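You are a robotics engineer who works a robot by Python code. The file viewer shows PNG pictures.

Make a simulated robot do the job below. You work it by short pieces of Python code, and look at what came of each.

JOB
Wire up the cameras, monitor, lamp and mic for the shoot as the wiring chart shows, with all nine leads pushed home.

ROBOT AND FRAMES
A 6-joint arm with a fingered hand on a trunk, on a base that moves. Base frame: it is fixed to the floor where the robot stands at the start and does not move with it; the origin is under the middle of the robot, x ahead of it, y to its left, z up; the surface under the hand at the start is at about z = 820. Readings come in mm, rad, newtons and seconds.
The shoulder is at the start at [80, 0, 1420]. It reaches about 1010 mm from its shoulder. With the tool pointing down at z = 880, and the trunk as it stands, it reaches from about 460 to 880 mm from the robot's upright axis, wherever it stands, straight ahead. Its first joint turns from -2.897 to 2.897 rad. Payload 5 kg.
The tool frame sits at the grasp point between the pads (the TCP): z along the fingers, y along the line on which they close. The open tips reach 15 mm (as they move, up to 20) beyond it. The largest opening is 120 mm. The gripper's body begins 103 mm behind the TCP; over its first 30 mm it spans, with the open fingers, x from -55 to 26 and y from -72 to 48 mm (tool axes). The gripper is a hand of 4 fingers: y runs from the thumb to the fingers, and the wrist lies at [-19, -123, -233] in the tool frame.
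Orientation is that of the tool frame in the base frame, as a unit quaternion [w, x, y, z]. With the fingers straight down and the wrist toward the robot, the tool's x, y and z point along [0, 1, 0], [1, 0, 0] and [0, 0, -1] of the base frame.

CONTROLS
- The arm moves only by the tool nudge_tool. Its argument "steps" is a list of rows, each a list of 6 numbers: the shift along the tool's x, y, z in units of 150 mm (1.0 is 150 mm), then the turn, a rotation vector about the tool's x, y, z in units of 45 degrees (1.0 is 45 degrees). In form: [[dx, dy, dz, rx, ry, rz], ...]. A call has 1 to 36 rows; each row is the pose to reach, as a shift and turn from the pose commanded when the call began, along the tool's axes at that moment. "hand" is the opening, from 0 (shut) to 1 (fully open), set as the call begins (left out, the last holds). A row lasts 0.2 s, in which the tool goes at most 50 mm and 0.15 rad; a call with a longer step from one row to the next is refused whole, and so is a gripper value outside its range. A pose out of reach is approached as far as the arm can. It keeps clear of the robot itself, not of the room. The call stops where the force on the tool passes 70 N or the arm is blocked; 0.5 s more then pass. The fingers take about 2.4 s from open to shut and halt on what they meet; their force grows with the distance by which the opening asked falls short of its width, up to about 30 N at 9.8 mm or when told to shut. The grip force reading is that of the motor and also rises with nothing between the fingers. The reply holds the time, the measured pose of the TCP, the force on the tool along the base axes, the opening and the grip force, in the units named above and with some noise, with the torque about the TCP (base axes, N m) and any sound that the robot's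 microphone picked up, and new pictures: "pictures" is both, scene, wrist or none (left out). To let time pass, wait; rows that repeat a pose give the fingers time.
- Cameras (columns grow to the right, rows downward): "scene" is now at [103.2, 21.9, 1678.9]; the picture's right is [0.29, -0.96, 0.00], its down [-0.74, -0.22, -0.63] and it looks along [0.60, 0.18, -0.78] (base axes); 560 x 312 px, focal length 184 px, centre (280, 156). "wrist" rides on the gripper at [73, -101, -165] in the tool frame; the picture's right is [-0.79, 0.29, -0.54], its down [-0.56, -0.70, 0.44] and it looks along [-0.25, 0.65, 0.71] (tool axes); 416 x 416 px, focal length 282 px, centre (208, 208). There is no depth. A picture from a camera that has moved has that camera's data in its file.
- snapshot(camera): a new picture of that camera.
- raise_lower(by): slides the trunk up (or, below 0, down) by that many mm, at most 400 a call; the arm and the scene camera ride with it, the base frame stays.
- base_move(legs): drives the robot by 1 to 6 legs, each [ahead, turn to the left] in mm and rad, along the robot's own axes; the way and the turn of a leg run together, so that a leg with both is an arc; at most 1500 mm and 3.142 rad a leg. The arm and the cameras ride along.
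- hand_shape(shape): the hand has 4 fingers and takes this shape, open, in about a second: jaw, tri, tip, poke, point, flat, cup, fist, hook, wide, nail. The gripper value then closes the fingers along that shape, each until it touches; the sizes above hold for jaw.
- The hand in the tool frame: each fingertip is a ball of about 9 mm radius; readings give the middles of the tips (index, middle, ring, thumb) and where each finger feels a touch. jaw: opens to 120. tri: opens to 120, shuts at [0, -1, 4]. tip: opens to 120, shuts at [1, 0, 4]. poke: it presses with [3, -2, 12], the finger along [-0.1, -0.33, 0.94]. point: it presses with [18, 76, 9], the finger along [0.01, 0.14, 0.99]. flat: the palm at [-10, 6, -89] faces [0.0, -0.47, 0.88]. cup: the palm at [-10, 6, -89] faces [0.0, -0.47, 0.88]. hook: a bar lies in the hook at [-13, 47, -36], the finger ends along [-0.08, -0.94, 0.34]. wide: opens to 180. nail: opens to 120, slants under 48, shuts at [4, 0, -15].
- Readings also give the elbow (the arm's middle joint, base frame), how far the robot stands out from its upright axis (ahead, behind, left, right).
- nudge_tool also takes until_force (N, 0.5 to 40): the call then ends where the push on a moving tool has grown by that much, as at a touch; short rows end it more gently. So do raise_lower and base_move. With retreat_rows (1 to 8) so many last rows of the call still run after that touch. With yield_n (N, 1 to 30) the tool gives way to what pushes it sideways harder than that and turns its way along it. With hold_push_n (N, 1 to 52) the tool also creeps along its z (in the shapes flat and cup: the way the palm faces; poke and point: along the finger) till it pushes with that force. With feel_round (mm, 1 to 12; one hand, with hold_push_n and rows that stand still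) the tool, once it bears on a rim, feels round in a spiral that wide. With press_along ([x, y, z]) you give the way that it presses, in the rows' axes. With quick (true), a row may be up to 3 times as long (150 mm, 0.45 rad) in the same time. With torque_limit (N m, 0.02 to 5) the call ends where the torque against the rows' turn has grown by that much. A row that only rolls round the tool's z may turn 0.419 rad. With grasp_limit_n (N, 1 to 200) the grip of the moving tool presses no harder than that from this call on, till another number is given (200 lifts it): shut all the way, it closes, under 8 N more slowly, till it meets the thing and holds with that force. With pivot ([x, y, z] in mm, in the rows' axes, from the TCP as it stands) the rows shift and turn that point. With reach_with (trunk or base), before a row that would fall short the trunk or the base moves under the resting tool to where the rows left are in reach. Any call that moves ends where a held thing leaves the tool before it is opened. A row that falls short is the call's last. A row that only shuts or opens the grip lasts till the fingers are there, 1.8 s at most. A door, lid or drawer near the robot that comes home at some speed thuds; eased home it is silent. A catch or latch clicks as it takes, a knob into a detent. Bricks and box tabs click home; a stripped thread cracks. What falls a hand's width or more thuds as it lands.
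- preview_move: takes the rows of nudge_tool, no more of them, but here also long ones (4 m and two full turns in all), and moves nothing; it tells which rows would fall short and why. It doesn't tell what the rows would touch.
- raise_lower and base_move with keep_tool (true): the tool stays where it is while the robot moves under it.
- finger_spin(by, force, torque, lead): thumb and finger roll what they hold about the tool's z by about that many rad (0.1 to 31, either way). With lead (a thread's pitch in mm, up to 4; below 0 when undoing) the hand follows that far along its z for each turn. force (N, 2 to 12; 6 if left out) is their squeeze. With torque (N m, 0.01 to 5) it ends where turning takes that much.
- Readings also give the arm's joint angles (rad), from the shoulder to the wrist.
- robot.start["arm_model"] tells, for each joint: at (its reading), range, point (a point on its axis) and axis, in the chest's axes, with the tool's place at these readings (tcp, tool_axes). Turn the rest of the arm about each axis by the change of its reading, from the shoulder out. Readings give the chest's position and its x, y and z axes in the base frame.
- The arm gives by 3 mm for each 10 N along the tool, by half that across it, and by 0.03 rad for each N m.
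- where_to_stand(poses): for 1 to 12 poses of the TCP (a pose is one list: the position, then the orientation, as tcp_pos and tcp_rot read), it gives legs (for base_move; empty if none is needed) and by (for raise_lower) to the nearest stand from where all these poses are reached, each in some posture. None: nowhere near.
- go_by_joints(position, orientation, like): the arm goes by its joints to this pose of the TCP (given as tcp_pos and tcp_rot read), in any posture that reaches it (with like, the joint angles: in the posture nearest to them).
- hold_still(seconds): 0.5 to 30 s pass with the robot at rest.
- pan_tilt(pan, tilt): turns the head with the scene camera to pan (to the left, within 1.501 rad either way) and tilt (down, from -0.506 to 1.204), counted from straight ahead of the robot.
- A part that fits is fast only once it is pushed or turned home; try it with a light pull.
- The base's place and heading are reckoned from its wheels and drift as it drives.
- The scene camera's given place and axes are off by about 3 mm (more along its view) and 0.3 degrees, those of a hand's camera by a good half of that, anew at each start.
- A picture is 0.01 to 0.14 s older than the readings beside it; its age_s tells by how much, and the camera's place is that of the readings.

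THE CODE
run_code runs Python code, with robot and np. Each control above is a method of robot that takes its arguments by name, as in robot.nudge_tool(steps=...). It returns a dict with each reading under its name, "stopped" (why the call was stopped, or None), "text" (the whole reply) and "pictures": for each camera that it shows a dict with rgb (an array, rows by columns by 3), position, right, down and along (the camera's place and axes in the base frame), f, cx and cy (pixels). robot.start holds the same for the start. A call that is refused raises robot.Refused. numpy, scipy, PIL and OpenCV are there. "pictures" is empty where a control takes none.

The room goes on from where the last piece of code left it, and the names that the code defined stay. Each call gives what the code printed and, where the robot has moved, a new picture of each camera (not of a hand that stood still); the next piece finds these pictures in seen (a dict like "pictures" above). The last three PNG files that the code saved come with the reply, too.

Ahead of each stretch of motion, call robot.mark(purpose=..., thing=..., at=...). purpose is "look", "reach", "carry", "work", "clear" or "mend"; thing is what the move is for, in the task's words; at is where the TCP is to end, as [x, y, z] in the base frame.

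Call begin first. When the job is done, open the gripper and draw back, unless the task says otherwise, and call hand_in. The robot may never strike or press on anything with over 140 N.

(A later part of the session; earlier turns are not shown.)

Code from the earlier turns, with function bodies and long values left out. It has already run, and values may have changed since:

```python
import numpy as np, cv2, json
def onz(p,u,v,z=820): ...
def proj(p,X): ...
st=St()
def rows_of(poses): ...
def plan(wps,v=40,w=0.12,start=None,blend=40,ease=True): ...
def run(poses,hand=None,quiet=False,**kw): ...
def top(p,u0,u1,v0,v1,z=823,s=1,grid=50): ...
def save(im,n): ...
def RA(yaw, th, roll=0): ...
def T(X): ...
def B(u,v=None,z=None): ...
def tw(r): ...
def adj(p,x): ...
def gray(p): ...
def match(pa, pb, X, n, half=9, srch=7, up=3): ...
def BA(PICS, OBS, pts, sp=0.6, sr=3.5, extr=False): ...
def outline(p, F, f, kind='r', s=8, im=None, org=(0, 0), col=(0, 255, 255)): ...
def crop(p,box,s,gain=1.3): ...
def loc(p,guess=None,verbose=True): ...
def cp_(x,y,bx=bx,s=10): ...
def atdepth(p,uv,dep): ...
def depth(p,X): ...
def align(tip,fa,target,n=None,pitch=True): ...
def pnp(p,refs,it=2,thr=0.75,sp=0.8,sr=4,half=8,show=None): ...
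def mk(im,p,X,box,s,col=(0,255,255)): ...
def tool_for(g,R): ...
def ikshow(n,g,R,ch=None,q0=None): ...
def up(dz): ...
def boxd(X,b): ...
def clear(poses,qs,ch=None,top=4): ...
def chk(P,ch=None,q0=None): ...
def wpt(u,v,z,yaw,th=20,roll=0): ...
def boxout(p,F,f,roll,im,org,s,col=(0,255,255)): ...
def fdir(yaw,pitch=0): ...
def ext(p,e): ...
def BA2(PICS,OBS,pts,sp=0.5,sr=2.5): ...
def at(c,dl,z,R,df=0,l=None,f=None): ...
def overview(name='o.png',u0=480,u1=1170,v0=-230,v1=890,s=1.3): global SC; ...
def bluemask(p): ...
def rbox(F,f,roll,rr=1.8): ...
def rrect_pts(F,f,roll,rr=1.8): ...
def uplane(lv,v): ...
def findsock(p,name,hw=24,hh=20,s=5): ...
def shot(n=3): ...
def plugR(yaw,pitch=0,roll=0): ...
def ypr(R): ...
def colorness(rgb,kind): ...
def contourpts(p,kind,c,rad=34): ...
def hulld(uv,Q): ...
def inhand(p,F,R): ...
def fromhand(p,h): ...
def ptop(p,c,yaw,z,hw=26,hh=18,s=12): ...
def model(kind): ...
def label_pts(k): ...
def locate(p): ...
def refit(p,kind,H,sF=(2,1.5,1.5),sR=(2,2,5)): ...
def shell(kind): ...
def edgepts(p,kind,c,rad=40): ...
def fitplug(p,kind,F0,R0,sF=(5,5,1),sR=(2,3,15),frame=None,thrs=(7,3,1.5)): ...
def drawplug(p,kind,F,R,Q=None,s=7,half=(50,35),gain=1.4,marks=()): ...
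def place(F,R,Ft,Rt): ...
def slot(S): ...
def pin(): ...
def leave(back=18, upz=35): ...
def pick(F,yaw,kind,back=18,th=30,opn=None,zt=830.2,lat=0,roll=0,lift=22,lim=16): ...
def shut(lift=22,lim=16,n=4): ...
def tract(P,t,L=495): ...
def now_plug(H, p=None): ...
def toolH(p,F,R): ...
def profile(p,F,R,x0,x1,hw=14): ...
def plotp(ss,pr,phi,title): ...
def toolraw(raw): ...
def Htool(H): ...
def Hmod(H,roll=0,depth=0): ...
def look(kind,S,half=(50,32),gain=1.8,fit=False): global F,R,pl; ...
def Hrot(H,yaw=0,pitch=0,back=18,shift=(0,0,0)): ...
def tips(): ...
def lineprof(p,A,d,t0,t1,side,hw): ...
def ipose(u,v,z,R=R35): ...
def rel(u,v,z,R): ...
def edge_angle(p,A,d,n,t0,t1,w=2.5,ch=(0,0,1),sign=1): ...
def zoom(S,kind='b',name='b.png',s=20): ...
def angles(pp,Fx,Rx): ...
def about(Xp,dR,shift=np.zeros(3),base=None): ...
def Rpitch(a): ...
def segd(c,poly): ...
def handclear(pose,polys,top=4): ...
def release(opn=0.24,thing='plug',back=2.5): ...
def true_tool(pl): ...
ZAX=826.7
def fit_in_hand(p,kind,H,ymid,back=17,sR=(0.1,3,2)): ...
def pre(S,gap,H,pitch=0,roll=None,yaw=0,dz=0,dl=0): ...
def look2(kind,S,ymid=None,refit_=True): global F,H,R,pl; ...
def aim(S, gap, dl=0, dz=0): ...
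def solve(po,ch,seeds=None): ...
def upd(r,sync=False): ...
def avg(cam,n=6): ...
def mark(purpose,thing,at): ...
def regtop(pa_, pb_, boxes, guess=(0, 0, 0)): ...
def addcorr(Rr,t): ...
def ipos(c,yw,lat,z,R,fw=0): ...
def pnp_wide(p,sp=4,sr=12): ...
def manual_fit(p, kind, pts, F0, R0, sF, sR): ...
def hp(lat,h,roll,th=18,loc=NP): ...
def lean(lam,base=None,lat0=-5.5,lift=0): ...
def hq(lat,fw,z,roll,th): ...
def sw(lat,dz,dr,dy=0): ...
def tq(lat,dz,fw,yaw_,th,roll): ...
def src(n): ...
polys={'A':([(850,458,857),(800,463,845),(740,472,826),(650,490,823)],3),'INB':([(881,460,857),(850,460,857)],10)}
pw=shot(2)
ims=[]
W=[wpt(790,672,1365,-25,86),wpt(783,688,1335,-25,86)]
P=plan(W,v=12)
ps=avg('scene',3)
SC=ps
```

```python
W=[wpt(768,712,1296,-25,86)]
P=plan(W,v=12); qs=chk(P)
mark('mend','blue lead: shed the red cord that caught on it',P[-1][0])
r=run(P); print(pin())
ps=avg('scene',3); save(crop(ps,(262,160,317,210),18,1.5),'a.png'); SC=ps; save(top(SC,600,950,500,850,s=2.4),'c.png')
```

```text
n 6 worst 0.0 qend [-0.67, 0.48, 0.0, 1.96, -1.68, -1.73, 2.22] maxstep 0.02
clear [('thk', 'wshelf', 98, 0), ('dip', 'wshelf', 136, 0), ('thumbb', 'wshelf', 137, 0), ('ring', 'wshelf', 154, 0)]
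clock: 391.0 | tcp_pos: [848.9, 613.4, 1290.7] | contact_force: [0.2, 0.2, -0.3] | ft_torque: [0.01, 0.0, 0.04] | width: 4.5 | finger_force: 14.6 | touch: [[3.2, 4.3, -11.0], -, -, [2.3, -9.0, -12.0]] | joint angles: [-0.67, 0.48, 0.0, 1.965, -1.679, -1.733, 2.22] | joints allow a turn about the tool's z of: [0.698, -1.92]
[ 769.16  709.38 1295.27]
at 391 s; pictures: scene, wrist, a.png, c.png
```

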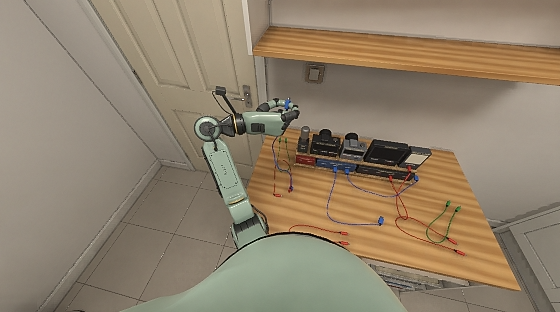

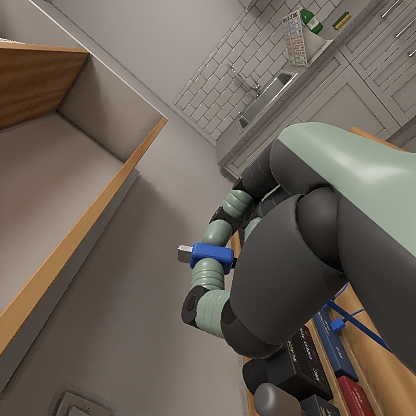

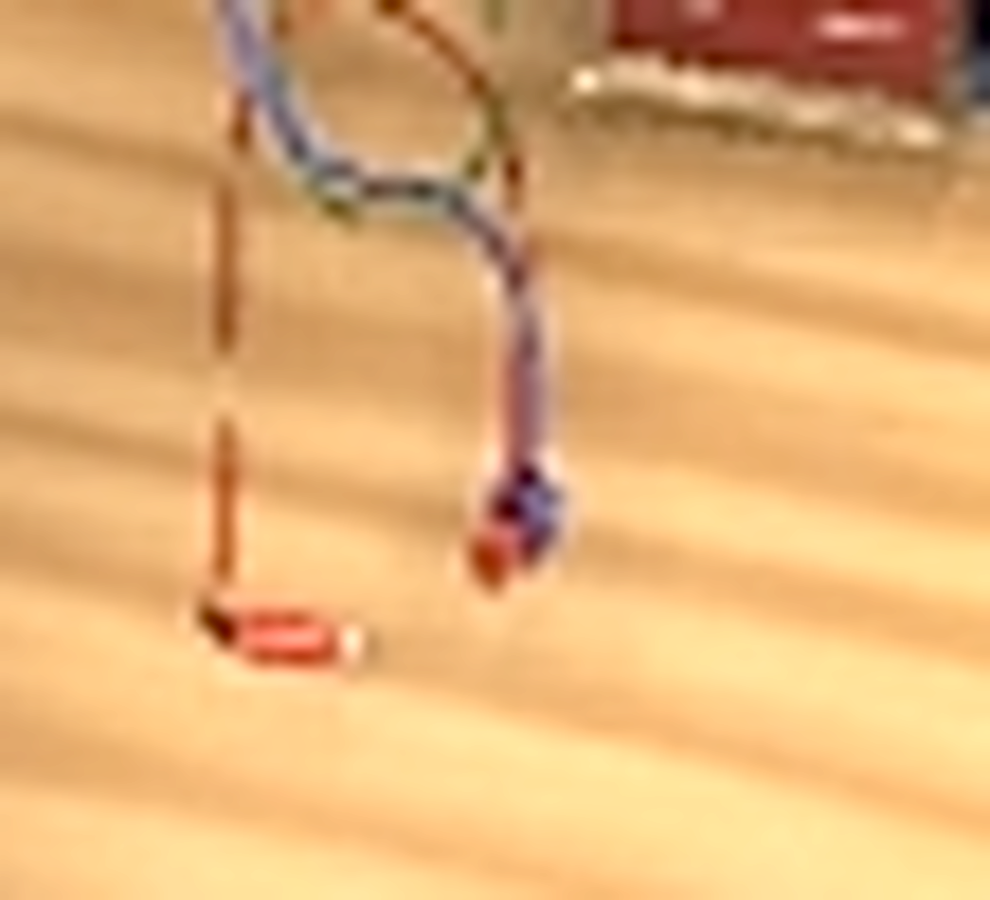

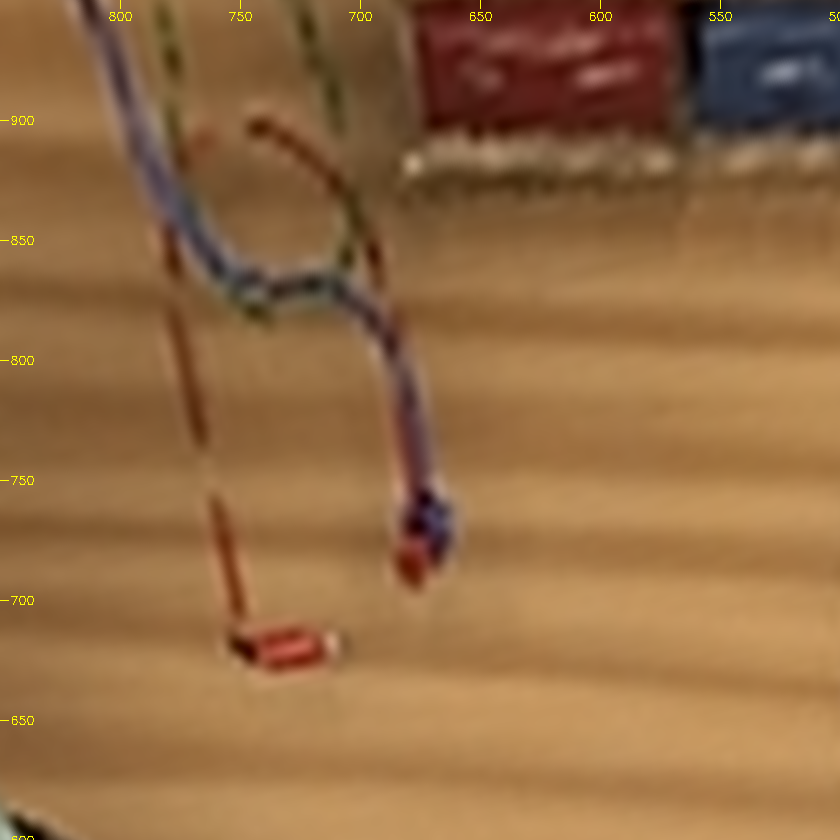

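```python
W=[wpt(772,800,1285,-25,86),wpt(775,865,1250,-25,84)]
P=plan(W,v=24); qs=chk(P); print(qs.min(0))
assert qs[:,5].min()>-2.0
mark('mend','blue lead: shed the red cord that caught on it',P[-1][0])
r=run(P); print(pin())
ps=avg('scene',3); save(crop(ps,(245,150,310,210),16,1.5),'a.png'); SC=ps; save(top(SC,600,950,500,890,s=2.4),'c.png')
```

```text
n 8 worst 0.0 qend [-0.87, 0.65, 0.0, 1.5, -1.72, -1.94, 2.48] maxstep 0.08
clear [('thk', 'wshelf', 121, 0), ('dip', 'wshelf', 156, 1), ('thumbb', 'wshelf', 157, 1), ('pip', 'wshelf', 179, 2)]
[-0.87  0.49  0.    1.5  -1.74 -1.94  2.24]
clock: 393.0 | tcp_pos: [871.5, 766.6, 1244.9] | contact_force: [0.3, -0.5, -0.1] | ft_torque: [-0.01, -0.01, -0.02] | width: 4.5 | finger_force: 14.3 | touch: [[1.8, 3.6, -10.9], -, -, [1.6, -9.2, -12.2]] | joint angles: [-0.873, 0.648, 0.0, 1.508, -1.721, -1.937, 2.48] | joints allow a turn about the tool's z of: [0.175, -4.363]
[ 774.89  863.99 1250.04]
at 393 s; pictures: scene, wrist, a.png, c.png
```

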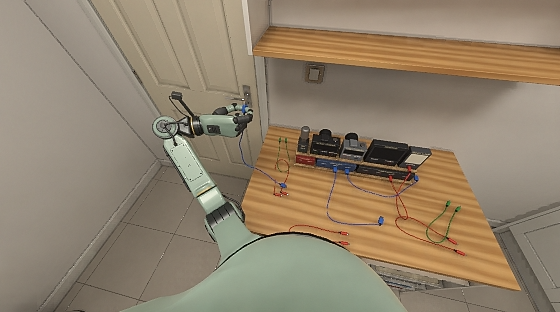

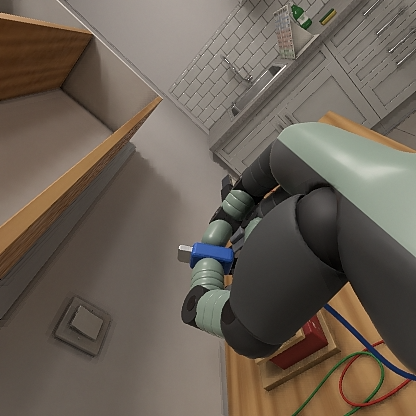

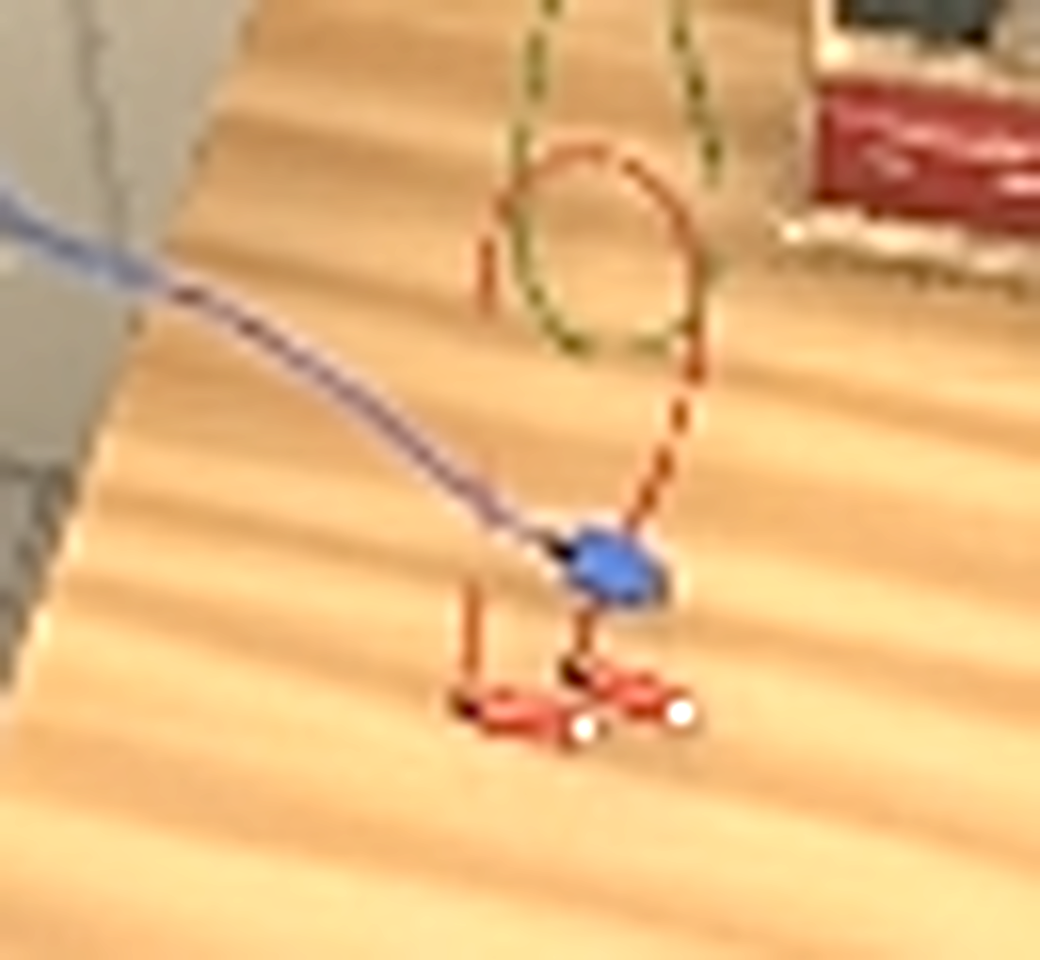

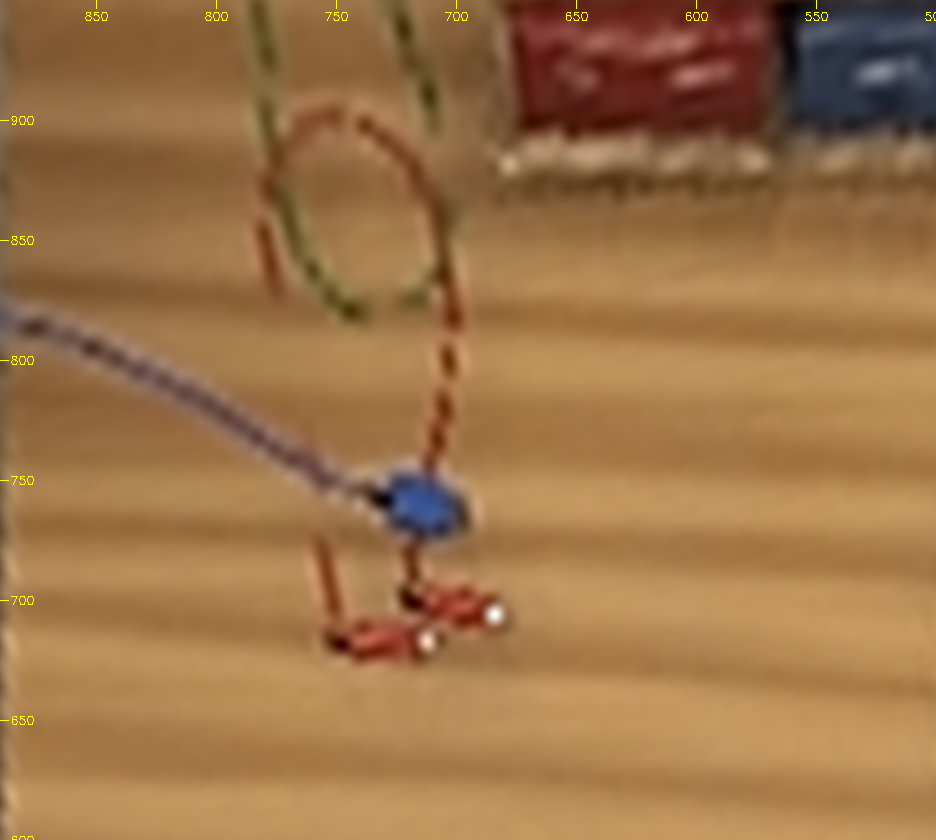

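```python
W=[wpt(768,740,1345,-25,86),wpt(802,645,1365,-28,86),wpt(775,600,1322,-30,84),wpt(705,530,1250,-30,78),wpt(655,440,1130,-28,66),wpt(660,365,1000,-20,48),wpt(718,342,880,-12,28,8),wpt(736,340,839,-10,23,16)]
P=plan(W,v=32); qs=chk(P); print(qs.min(0),qs.max(0)); print(qs[:,5].round(2)); print(qs[:,3].round(2))
polys['B']=([(850,398,857),(820,375,843),(795,340,826),(780,250,823)],3); polys['b3']=([(640,255,827),(670,245,827)],10)
print(handclear(P[-1],polys))
r=robot.preview_move(steps=rows_of(P[::2]+[P[-1]])); print(r['text'][:600])
```

```text
n 31 worst 0.0 qend [0.47, 0.15, 0.0, 1.71, -0.27, -1.42, 1.44] maxstep 0.11
clear [('ringp', 'table', 6, 30), ('dip', 'table', 7, 30), ('ring', 'table', 9, 30), ('pip', 'table', 22, 30)]
[-0.86 -0.14  0.    1.55 -1.75 -1.92  1.44] [ 0.47  0.64  0.    2.43 -0.27 -1.38  2.44]
[-1.92 -1.88 -1.85 -1.81 -1.77 -1.74 -1.71 -1.68 -1.67 -1.67 -1.68 -1.68
 -1.69 -1.7  -1.7  -1.69 -1.68 -1.66 -1.63 -1.59 -1.54 -1.49 -1.44 -1.4
 -1.38 -1.39 -1.4  -1.41 -1.41 -1.42 -1.42]
[1.55 1.65 1.74 1.82 1.89 1.94 1.97 1.99 2.02 2.07 2.13 2.19 2.25 2.31
 2.35 2.38 2.4  2.42 2.43 2.42 2.4  2.37 2.33 2.28 2.22 2.14 2.06 1.96
 1.86 1.74 1.71]
[(6, 'ringp', 'table'), (7, 'dip', 'table'), (9, 'ring', 'table'), (22, 'pip', 'table')]
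every row is in reach
fingertips at the last pose, as now bent (base frame): [[761.0, 248.0, 834.0], [726.0, 258.0, 881.0], [704.0, 267.0, 880.0], [764.0, 272.0, 842.0]]
at 394 s; pictures: scene, wrist
```

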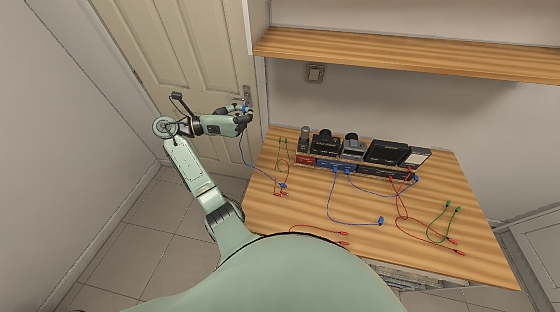

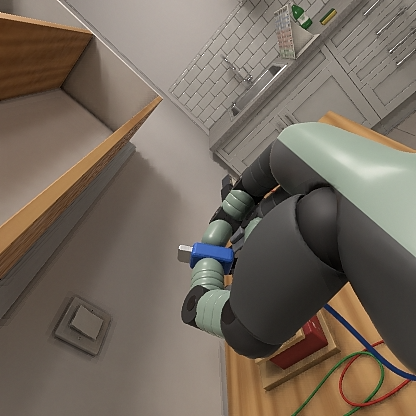

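```python
P=plan(W[:4],v=22); 
mark('mend','blue lead: lay it down with its plugs flat',P[-1][0])
r=run(P); print(pin())
ps=avg('scene',3); save(crop(ps,(265,150,345,210),14,1.5),'a.png'); SC=ps; save(top(SC,560,950,350,850,s=2),'c.png')
```

```text
clock: 399.0 | tcp_pos: [763.3, 440.3, 1242.0] | contact_force: [-0.3, -0.2, 0.1] | ft_torque: [-0.02, -0.03, 0.01] | width: 4.5 | finger_force: 14.2 | touch: [[1.6, 3.2, -11.0], -, -, [1.4, -9.6, -12.8]] | joint angles: [-0.361, 0.225, 0.0, 2.344, -1.459, -1.696, 2.025] | joints allow a turn about the tool's z of: [0.524, -1.745]
[ 704.41  528.71 1248.69]
at 399 s; pictures: scene, wrist, a.png, c.png
```

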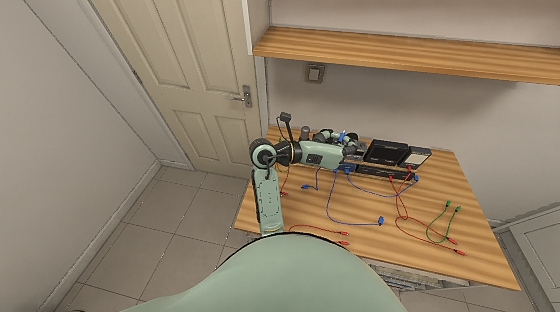

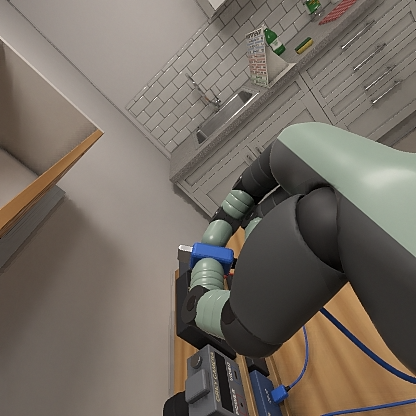

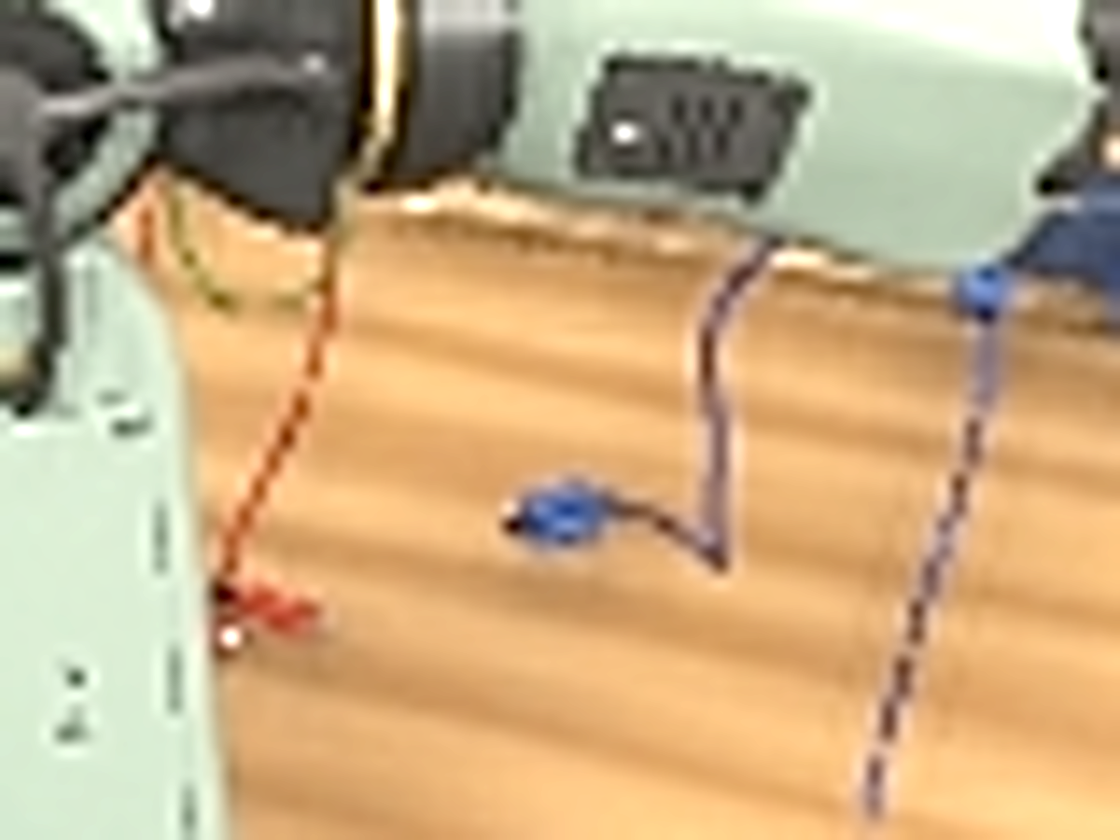

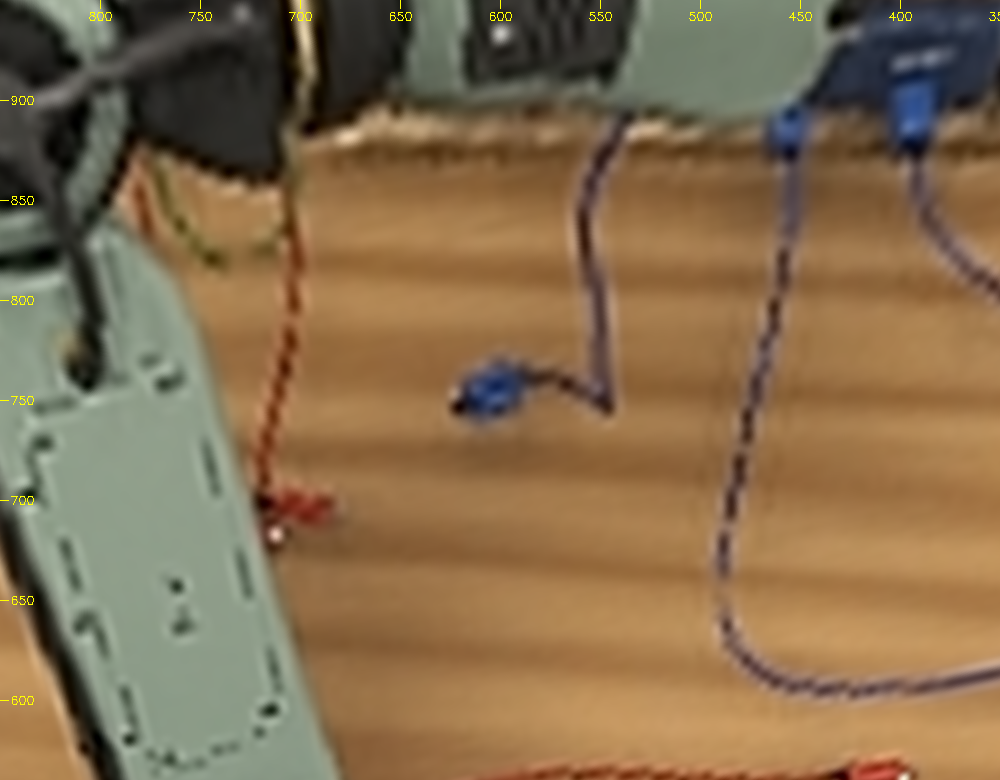

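```python
P=plan(W[4:],v=30); qs=chk(P)
mark('mend','blue lead: lay it down with its plugs flat',P[-1][0])
r=run(P); print(pin())
ps=avg('scene',3); save(crop(ps,(285,160,395,235),12,1.5),'a.png'); SC=ps; save(top(SC,540,950,200,750,s=2),'c.png')
```

```text
n 18 worst 0.0 qend [0.47, 0.15, 0.0, 1.71, -0.27, -1.42, 1.44] maxstep 0.11
clear [('ringp', 'table', 6, 17), ('dip', 'table', 7, 17), ('ring', 'table', 9, 17), ('pip', 'table', 22, 17)]
clock: 403.3 | tcp_pos: [766.0, 260.9, 821.0] | contact_force: [0.1, -0.1, -0.3] | ft_torque: [0.03, 0.01, 0.03] | width: 4.5 | finger_force: 13.8 | touch: [[2.6, 3.0, -11.3], -, -, [1.0, -9.3, -11.3]] | joint angles: [0.476, 0.148, 0.0, 1.698, -0.274, -1.412, 1.442] | joints allow a turn about the tool's z of: [1.396, -4.014]
[735.98 339.41 836.47]
at 403 s; pictures: scene, wrist, a.png, c.png
```

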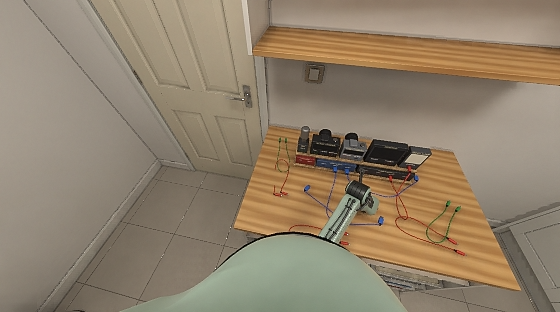

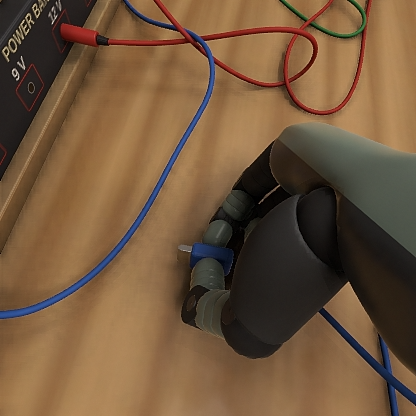

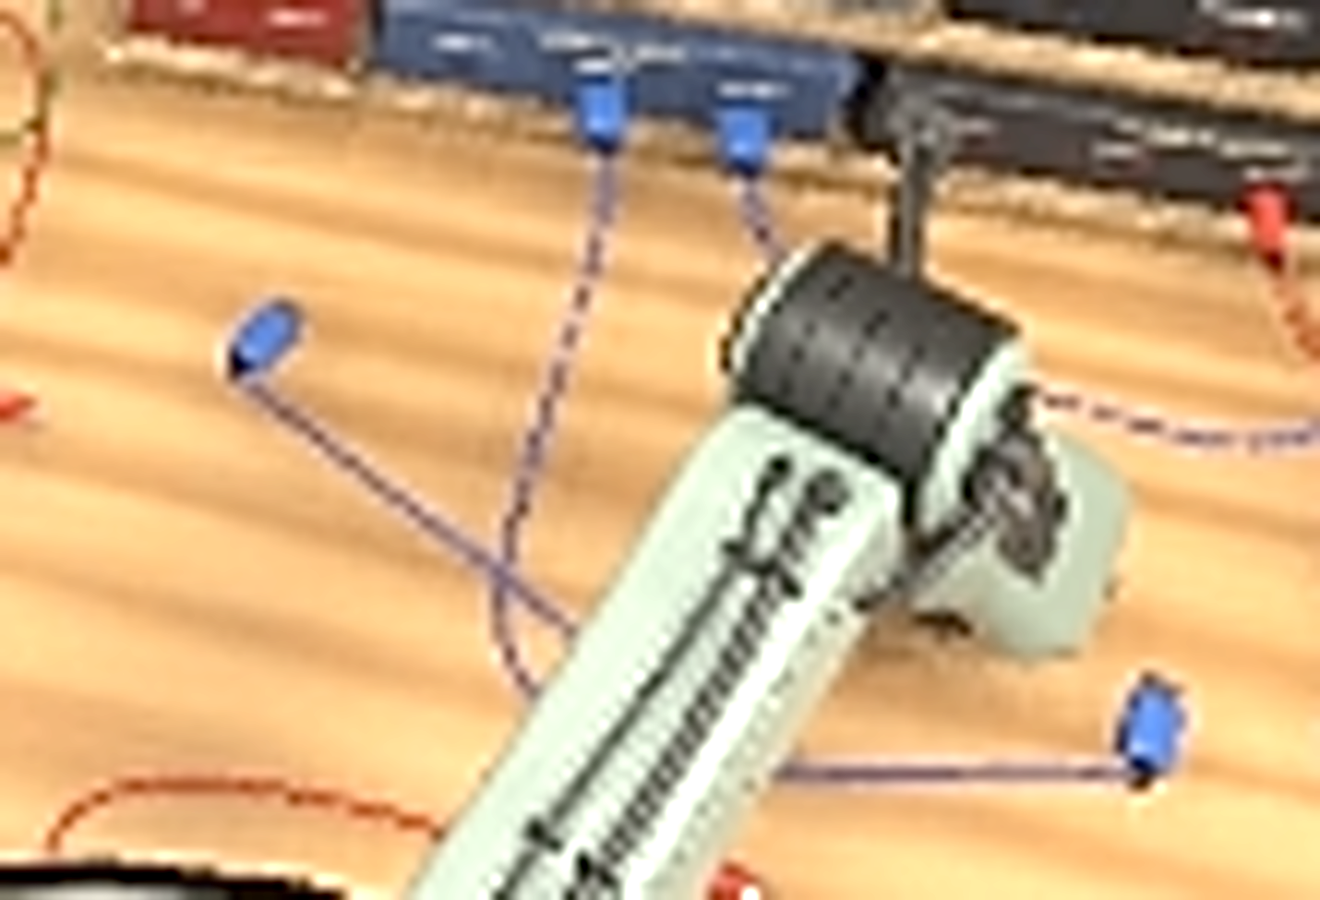

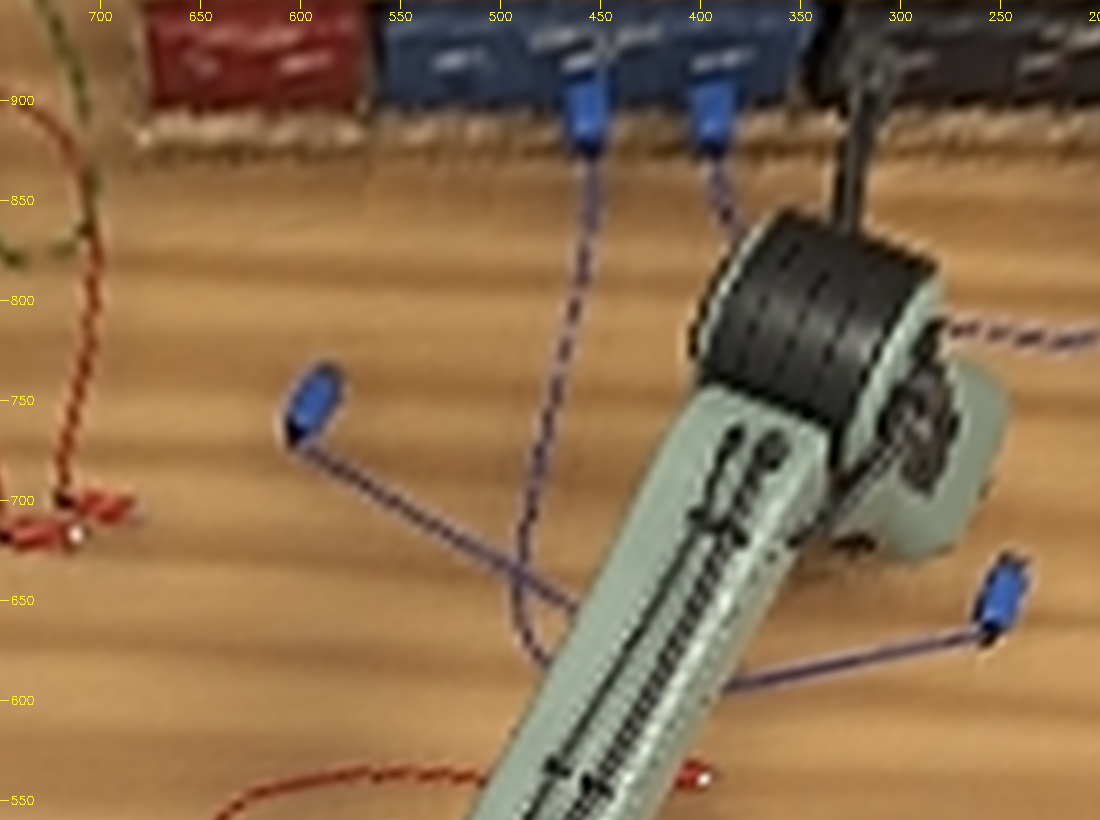

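```python
a=wpt(736,338,840,-10,23,16); e=wpt(736,345,872,-8,30,0)
mark('clear','blue lead plug for the grey camera',e[0])
P=[(st.cp,st.cR),a]+plan([wpt(736,338,850,-10,25,12),e],v=12,start=a)
r=run(P,hand=0.28); print(pin())
pl=locate(shot(3)); save(crop(pl,(110,180,290,330),6,1.7),'a.png')
ps=avg('scene',4); SC=ps; save(np.hstack([crop(ps,(297,179,317,199),25,1.3),crop(ps,(371,211,391,231),25,1.3)]),'c.png')
```

```text
clock: 406.0 | tcp_pos: [766.8, 261.2, 854.9] | contact_force: [0.3, 0.0, -0.5] | ft_torque: [0.01, -0.02, 0.0] | width: 33.8 | finger_force: 0.0 | joint angles: [0.356, 0.051, 0.0, 1.803, -0.553, -1.264, 1.536] | joints allow a turn about the tool's z of: [1.396, -3.84]
[735.7  344.22 870.54]
pnp n 15 med err 0.14 x [ 0.52 -0.77  0.29 -0.23 -1.89  0.16]
at 406 s; pictures: scene, wrist, a.png, c.png
```

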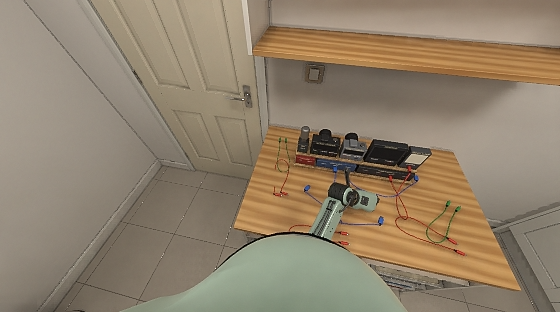

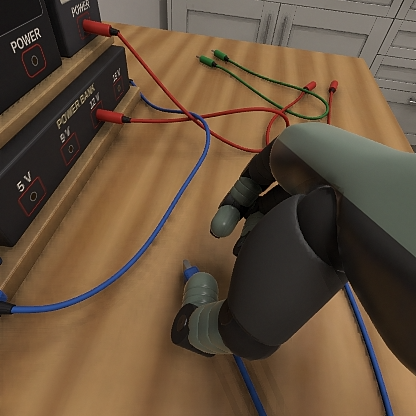

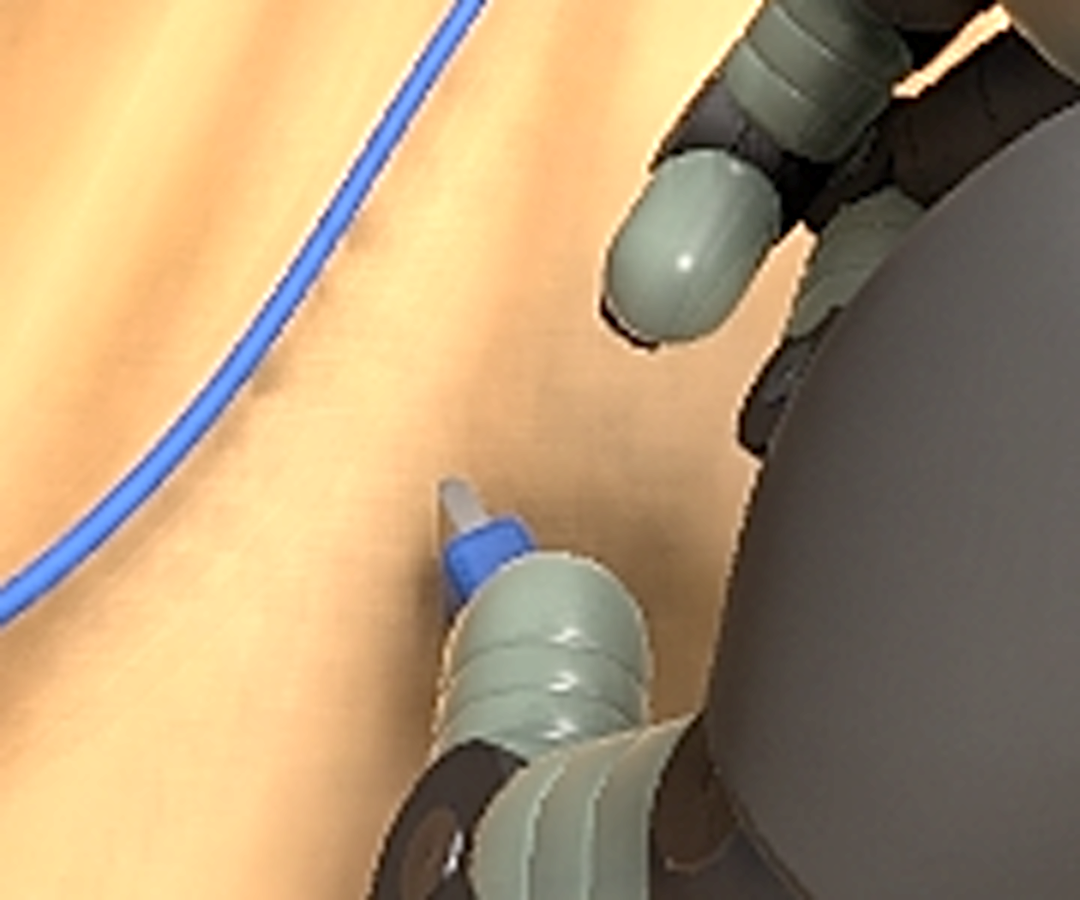

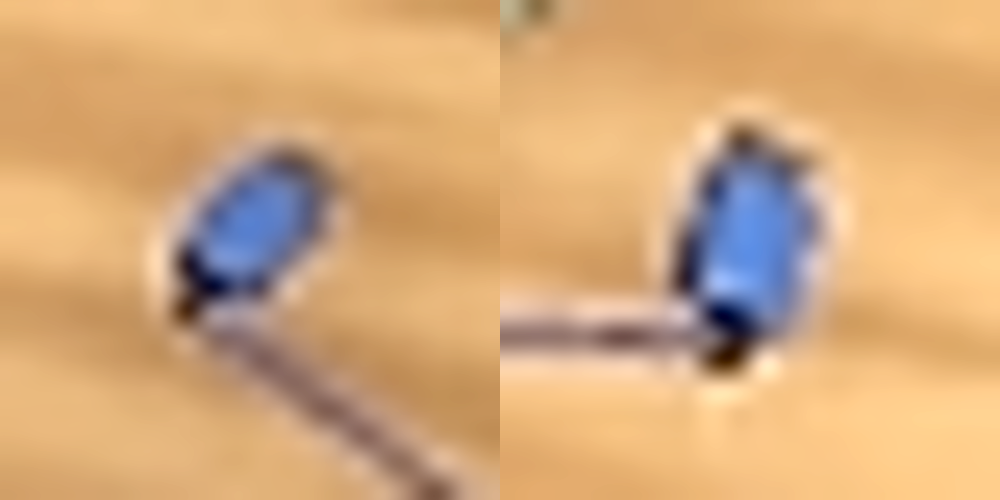

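```python
yw=-30; Fg=B(762,584,ZAX); c=Fg-16*fdir(yw); R0=RA(yw,33)
e=at(c,-3,866,R0)
P=plan([wpt(738,420,895,-15,31),wpt(745,540,890,-27,33),e],v=38); qs=chk(P); print(qs.min(0))
mark('reach','blue lead plug for SWITCHER IN A',e[0])
r=run(P,hand=0.28); print(pin())
pl=locate(shot(4)); tp,tR=true_tool(pl); OFF=st.cp-tp; print(OFF)
ims=[]; fits={}
for roll,zc in ((0,ZAX),(90,830.5)):
    F0=B(762,584,zc); R_=plugR(-30,0,roll)
    F,R,Q,e=fitplug(pl,'b',F0,R_,sF=(5,5,0.05),sR=(1,1,10),frame=np.eye(3),thrs=(12,7,3,1.5)); fits[roll]=(F,R)
    print(roll,T(F),ypr(R),e,len(Q)); ims.append(drawplug(pl,'b',F,R,None,s=8,half=(40,35),gain=1.7))
save(np.hstack(ims),'a.png')
```

```text
n 8 worst 0.0 qend [-0.32, 0.2, 0.0, 1.58, -0.86, -1.87, 2.38] maxstep 0.13
clear [('ring', 'table', 36, 7), ('ringp', 'table', 39, 7), ('thk', 'table', 43, 7), ('dip', 'table', 46, 7)]
[-0.32  0.04  0.    1.58 -0.87 -1.87  1.61]
clock: 408.0 | tcp_pos: [807.2, 502.4, 851.7] | contact_force: [-0.4, -0.4, 0.1] | ft_torque: [-0.02, -0.03, 0.0] | width: 33.8 | finger_force: 0.0 | joint angles: [-0.319, 0.202, 0.0, 1.578, -0.862, -1.873, 2.384] | joints allow a turn about the tool's z of: [0.349, -1.92]
[749.12 590.67 867.01]
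pnp n 18 med err 0.2 x [ 0.05 -1.07  0.26  0.53 -1.04  0.8 ]
[ 2.42  0.9  -0.26]
0 [757.38 582.92 826.7 ] [-33.19   0.28   0.02] 0.35141093293985803 60
90 [757.73 584.62 830.5 ] [-27.32  11.81 105.03] 0.5819937321878957 60
at 408 s; pictures: scene, wrist, a.png
```

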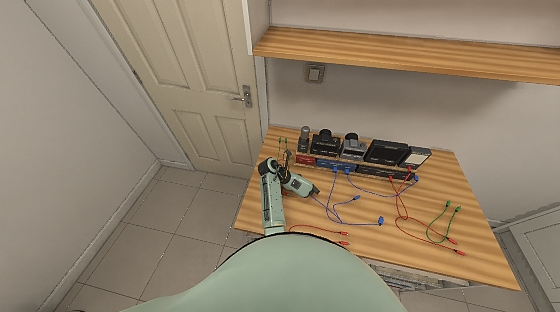

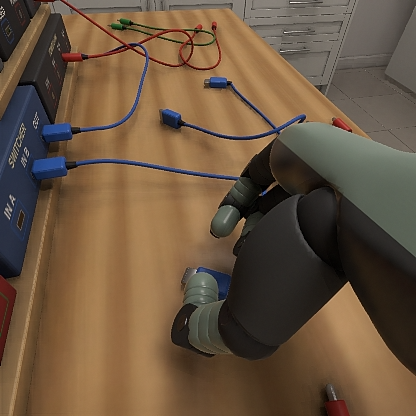

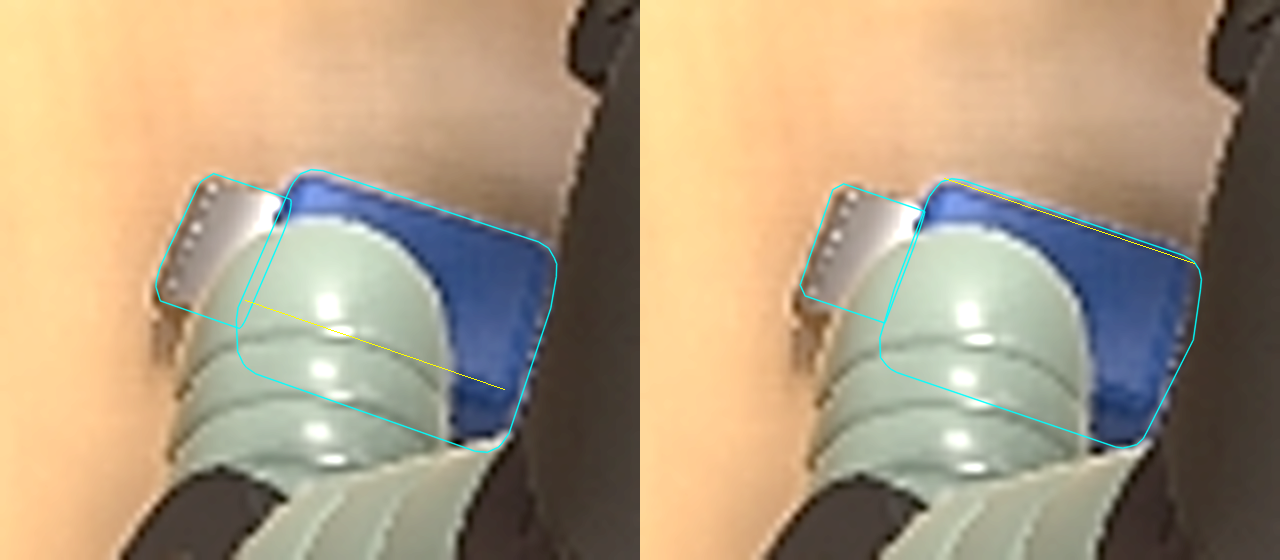

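```python
F,R=fits[0]; yw=ypr(R)[0]; Ftab,Rtab=F.copy(),plugR(yw); c=F-16.5*fdir(yw); R0=RA(yw,33)
P=plan([at(c,0,846,R0),at(c,0,833.8,R0)],v=14,blend=8)
mark('reach','blue lead plug for SWITCHER IN A',P[-1][0])
r=run(P,hand=0.25,quiet=True); print(pin(),tips(),r['contact_force'],tw(r))
r=run([(st.cp,st.cR)]*2,hand=0,grasp_limit_n=16); print(tw(r))
pl=locate(shot(4))
F,R,Q,e=fitplug(pl,'b',Ftab,Rtab,sF=(3,3,0.05),sR=(0.5,0.7,4),frame=np.eye(3),thrs=(7,3,1.5)); print(T(F),ypr(R),e,len(Q))
H=inhand(pl,F,R); t=Htool(H); print(t[0],t[1][:,0],t[1][:,1])
save(drawplug(pl,'b',F,R,Q,s=9,gain=1.8),'a.png')
```

```text
[746.12 592.28 832.22] [[733.7, 571.1, 831.5], [720.5, 613.6, 856.7], [702.3, 630.2, 853.9], [758.9, 614.5, 832.7]] [0.4, -0.2, 1.7] []
clock: 410.9 | tcp_pos: [804.0, 504.1, 816.8] | contact_force: [-0.5, -0.9, 0.3] | mean force: [-0.24, 0.03, 0.02] | ft_torque: [0.01, 0.0, 0.02] | width: 12.5 | finger_force: 16.0 | touch: [[3.4, 7.5, -12.2], -, -, [1.7, -10.9, -16.1]] | joint angles: [-0.321, 0.215, 0.0, 1.459, -0.836, -1.841, 2.505] | joints allow a turn about the tool's z of: [0.524, -1.92]
[[743.5, 584.9, 828.9], None, None, [750.5, 602.3, 831.2]]
pnp n 5 med err 0.24 x [-0.12 -0.11  0.19 -0.31 -0.33 -1.46]
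[758.05 586.05 826.7 ] [-30.76   0.1    0.36] 0.6034285024404845 72
[13.42 -1.02 -3.33] [ 0.84 -0.04  0.54] [-0.03 -1.   -0.03]
at 411 s; pictures: scene, wrist, a.png
```

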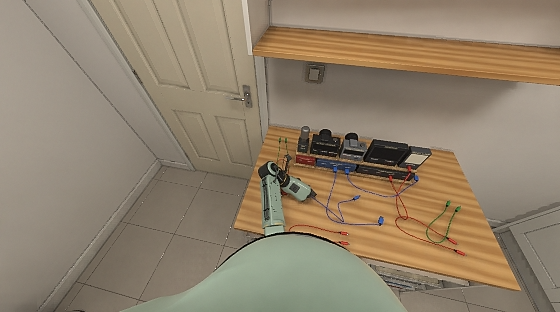

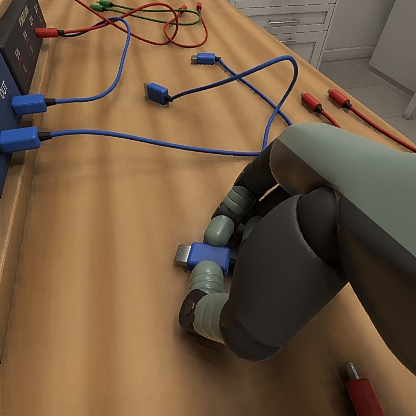

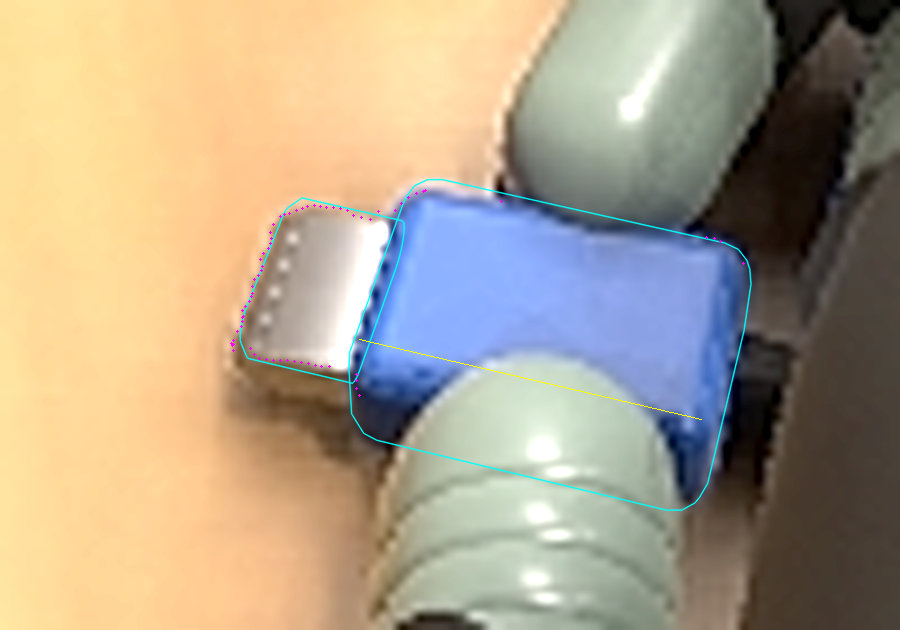

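```python
tp2,tR2=true_tool(pl); print(st.cp-tp2, OFF, st.cp-st.p)
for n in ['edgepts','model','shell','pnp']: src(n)
pl2=dict(pl); pl2['position']=pl['position']+(st.cp-OFF-tp2)
F2,R2,Q,e=fitplug(pl2,'b',Ftab,Rtab,sF=(3,3,0.05),sR=(0.5,0.7,4),frame=np.eye(3),thrs=(7,3,1.5)); print(T(F2),ypr(R2),e,len(Q))
t=Htool(inhand(pl2,F2,R2)); print(t[0],t[1][:,0],t[1][:,1])
c_=proj(pl,F-8*R[:,0]); save(crop(pl,(int(c_[0])-36,int(c_[1])-26,int(c_[0])+40,int(c_[1])+26),16,1.8),'a.png')
```

```text
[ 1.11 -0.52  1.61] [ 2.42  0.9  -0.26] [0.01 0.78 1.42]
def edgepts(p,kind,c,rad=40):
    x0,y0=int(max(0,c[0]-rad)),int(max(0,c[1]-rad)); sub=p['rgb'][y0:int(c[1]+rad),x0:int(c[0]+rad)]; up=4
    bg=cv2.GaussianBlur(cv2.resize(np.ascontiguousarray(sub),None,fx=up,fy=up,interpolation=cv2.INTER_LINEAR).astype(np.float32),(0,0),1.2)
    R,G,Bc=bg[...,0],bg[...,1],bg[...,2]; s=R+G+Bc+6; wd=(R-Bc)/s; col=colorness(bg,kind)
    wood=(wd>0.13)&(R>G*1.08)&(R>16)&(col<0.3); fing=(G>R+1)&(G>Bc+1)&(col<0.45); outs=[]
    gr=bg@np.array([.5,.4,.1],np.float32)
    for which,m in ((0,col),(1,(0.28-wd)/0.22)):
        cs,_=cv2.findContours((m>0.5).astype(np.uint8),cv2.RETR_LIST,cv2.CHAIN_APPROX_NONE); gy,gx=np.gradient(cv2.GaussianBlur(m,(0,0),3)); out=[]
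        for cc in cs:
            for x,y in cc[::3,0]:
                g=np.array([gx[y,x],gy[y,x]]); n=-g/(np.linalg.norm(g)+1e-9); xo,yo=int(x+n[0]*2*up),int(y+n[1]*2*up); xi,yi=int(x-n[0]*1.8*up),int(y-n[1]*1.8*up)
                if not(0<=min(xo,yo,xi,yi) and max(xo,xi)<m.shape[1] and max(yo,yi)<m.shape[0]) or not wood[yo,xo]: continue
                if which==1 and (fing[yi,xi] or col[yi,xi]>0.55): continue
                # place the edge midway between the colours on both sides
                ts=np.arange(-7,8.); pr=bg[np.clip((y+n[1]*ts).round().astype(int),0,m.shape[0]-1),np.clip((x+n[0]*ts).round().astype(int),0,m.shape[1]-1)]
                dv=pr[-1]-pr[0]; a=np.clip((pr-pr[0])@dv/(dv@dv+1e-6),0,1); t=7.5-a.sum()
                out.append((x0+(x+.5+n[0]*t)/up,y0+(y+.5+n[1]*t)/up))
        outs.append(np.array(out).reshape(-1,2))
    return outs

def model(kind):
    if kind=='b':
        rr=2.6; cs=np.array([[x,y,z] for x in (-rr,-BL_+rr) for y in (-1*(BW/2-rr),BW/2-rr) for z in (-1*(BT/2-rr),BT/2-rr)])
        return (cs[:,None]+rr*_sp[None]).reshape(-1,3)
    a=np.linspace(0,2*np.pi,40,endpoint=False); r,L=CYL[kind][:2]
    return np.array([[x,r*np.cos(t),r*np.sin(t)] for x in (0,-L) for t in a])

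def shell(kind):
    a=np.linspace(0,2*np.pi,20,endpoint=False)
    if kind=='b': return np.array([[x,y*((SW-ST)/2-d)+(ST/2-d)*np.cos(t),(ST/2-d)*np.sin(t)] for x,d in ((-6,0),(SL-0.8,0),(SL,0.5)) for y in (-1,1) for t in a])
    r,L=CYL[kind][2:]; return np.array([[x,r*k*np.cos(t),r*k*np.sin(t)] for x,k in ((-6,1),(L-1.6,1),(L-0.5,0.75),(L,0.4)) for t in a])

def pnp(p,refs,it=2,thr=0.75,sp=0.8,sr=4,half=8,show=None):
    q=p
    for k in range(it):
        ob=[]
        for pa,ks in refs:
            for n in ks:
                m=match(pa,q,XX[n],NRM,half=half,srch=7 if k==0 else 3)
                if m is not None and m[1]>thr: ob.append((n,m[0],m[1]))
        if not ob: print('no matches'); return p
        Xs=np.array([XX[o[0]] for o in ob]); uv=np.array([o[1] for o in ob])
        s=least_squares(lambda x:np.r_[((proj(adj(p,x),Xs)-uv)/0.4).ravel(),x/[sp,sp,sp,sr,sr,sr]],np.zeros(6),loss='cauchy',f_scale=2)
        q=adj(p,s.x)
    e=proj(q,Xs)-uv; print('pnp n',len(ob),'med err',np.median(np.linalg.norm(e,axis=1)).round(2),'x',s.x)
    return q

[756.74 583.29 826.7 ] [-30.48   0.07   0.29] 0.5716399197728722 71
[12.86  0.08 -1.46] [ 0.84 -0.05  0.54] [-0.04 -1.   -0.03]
at 411 s; pictures: a.png
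```

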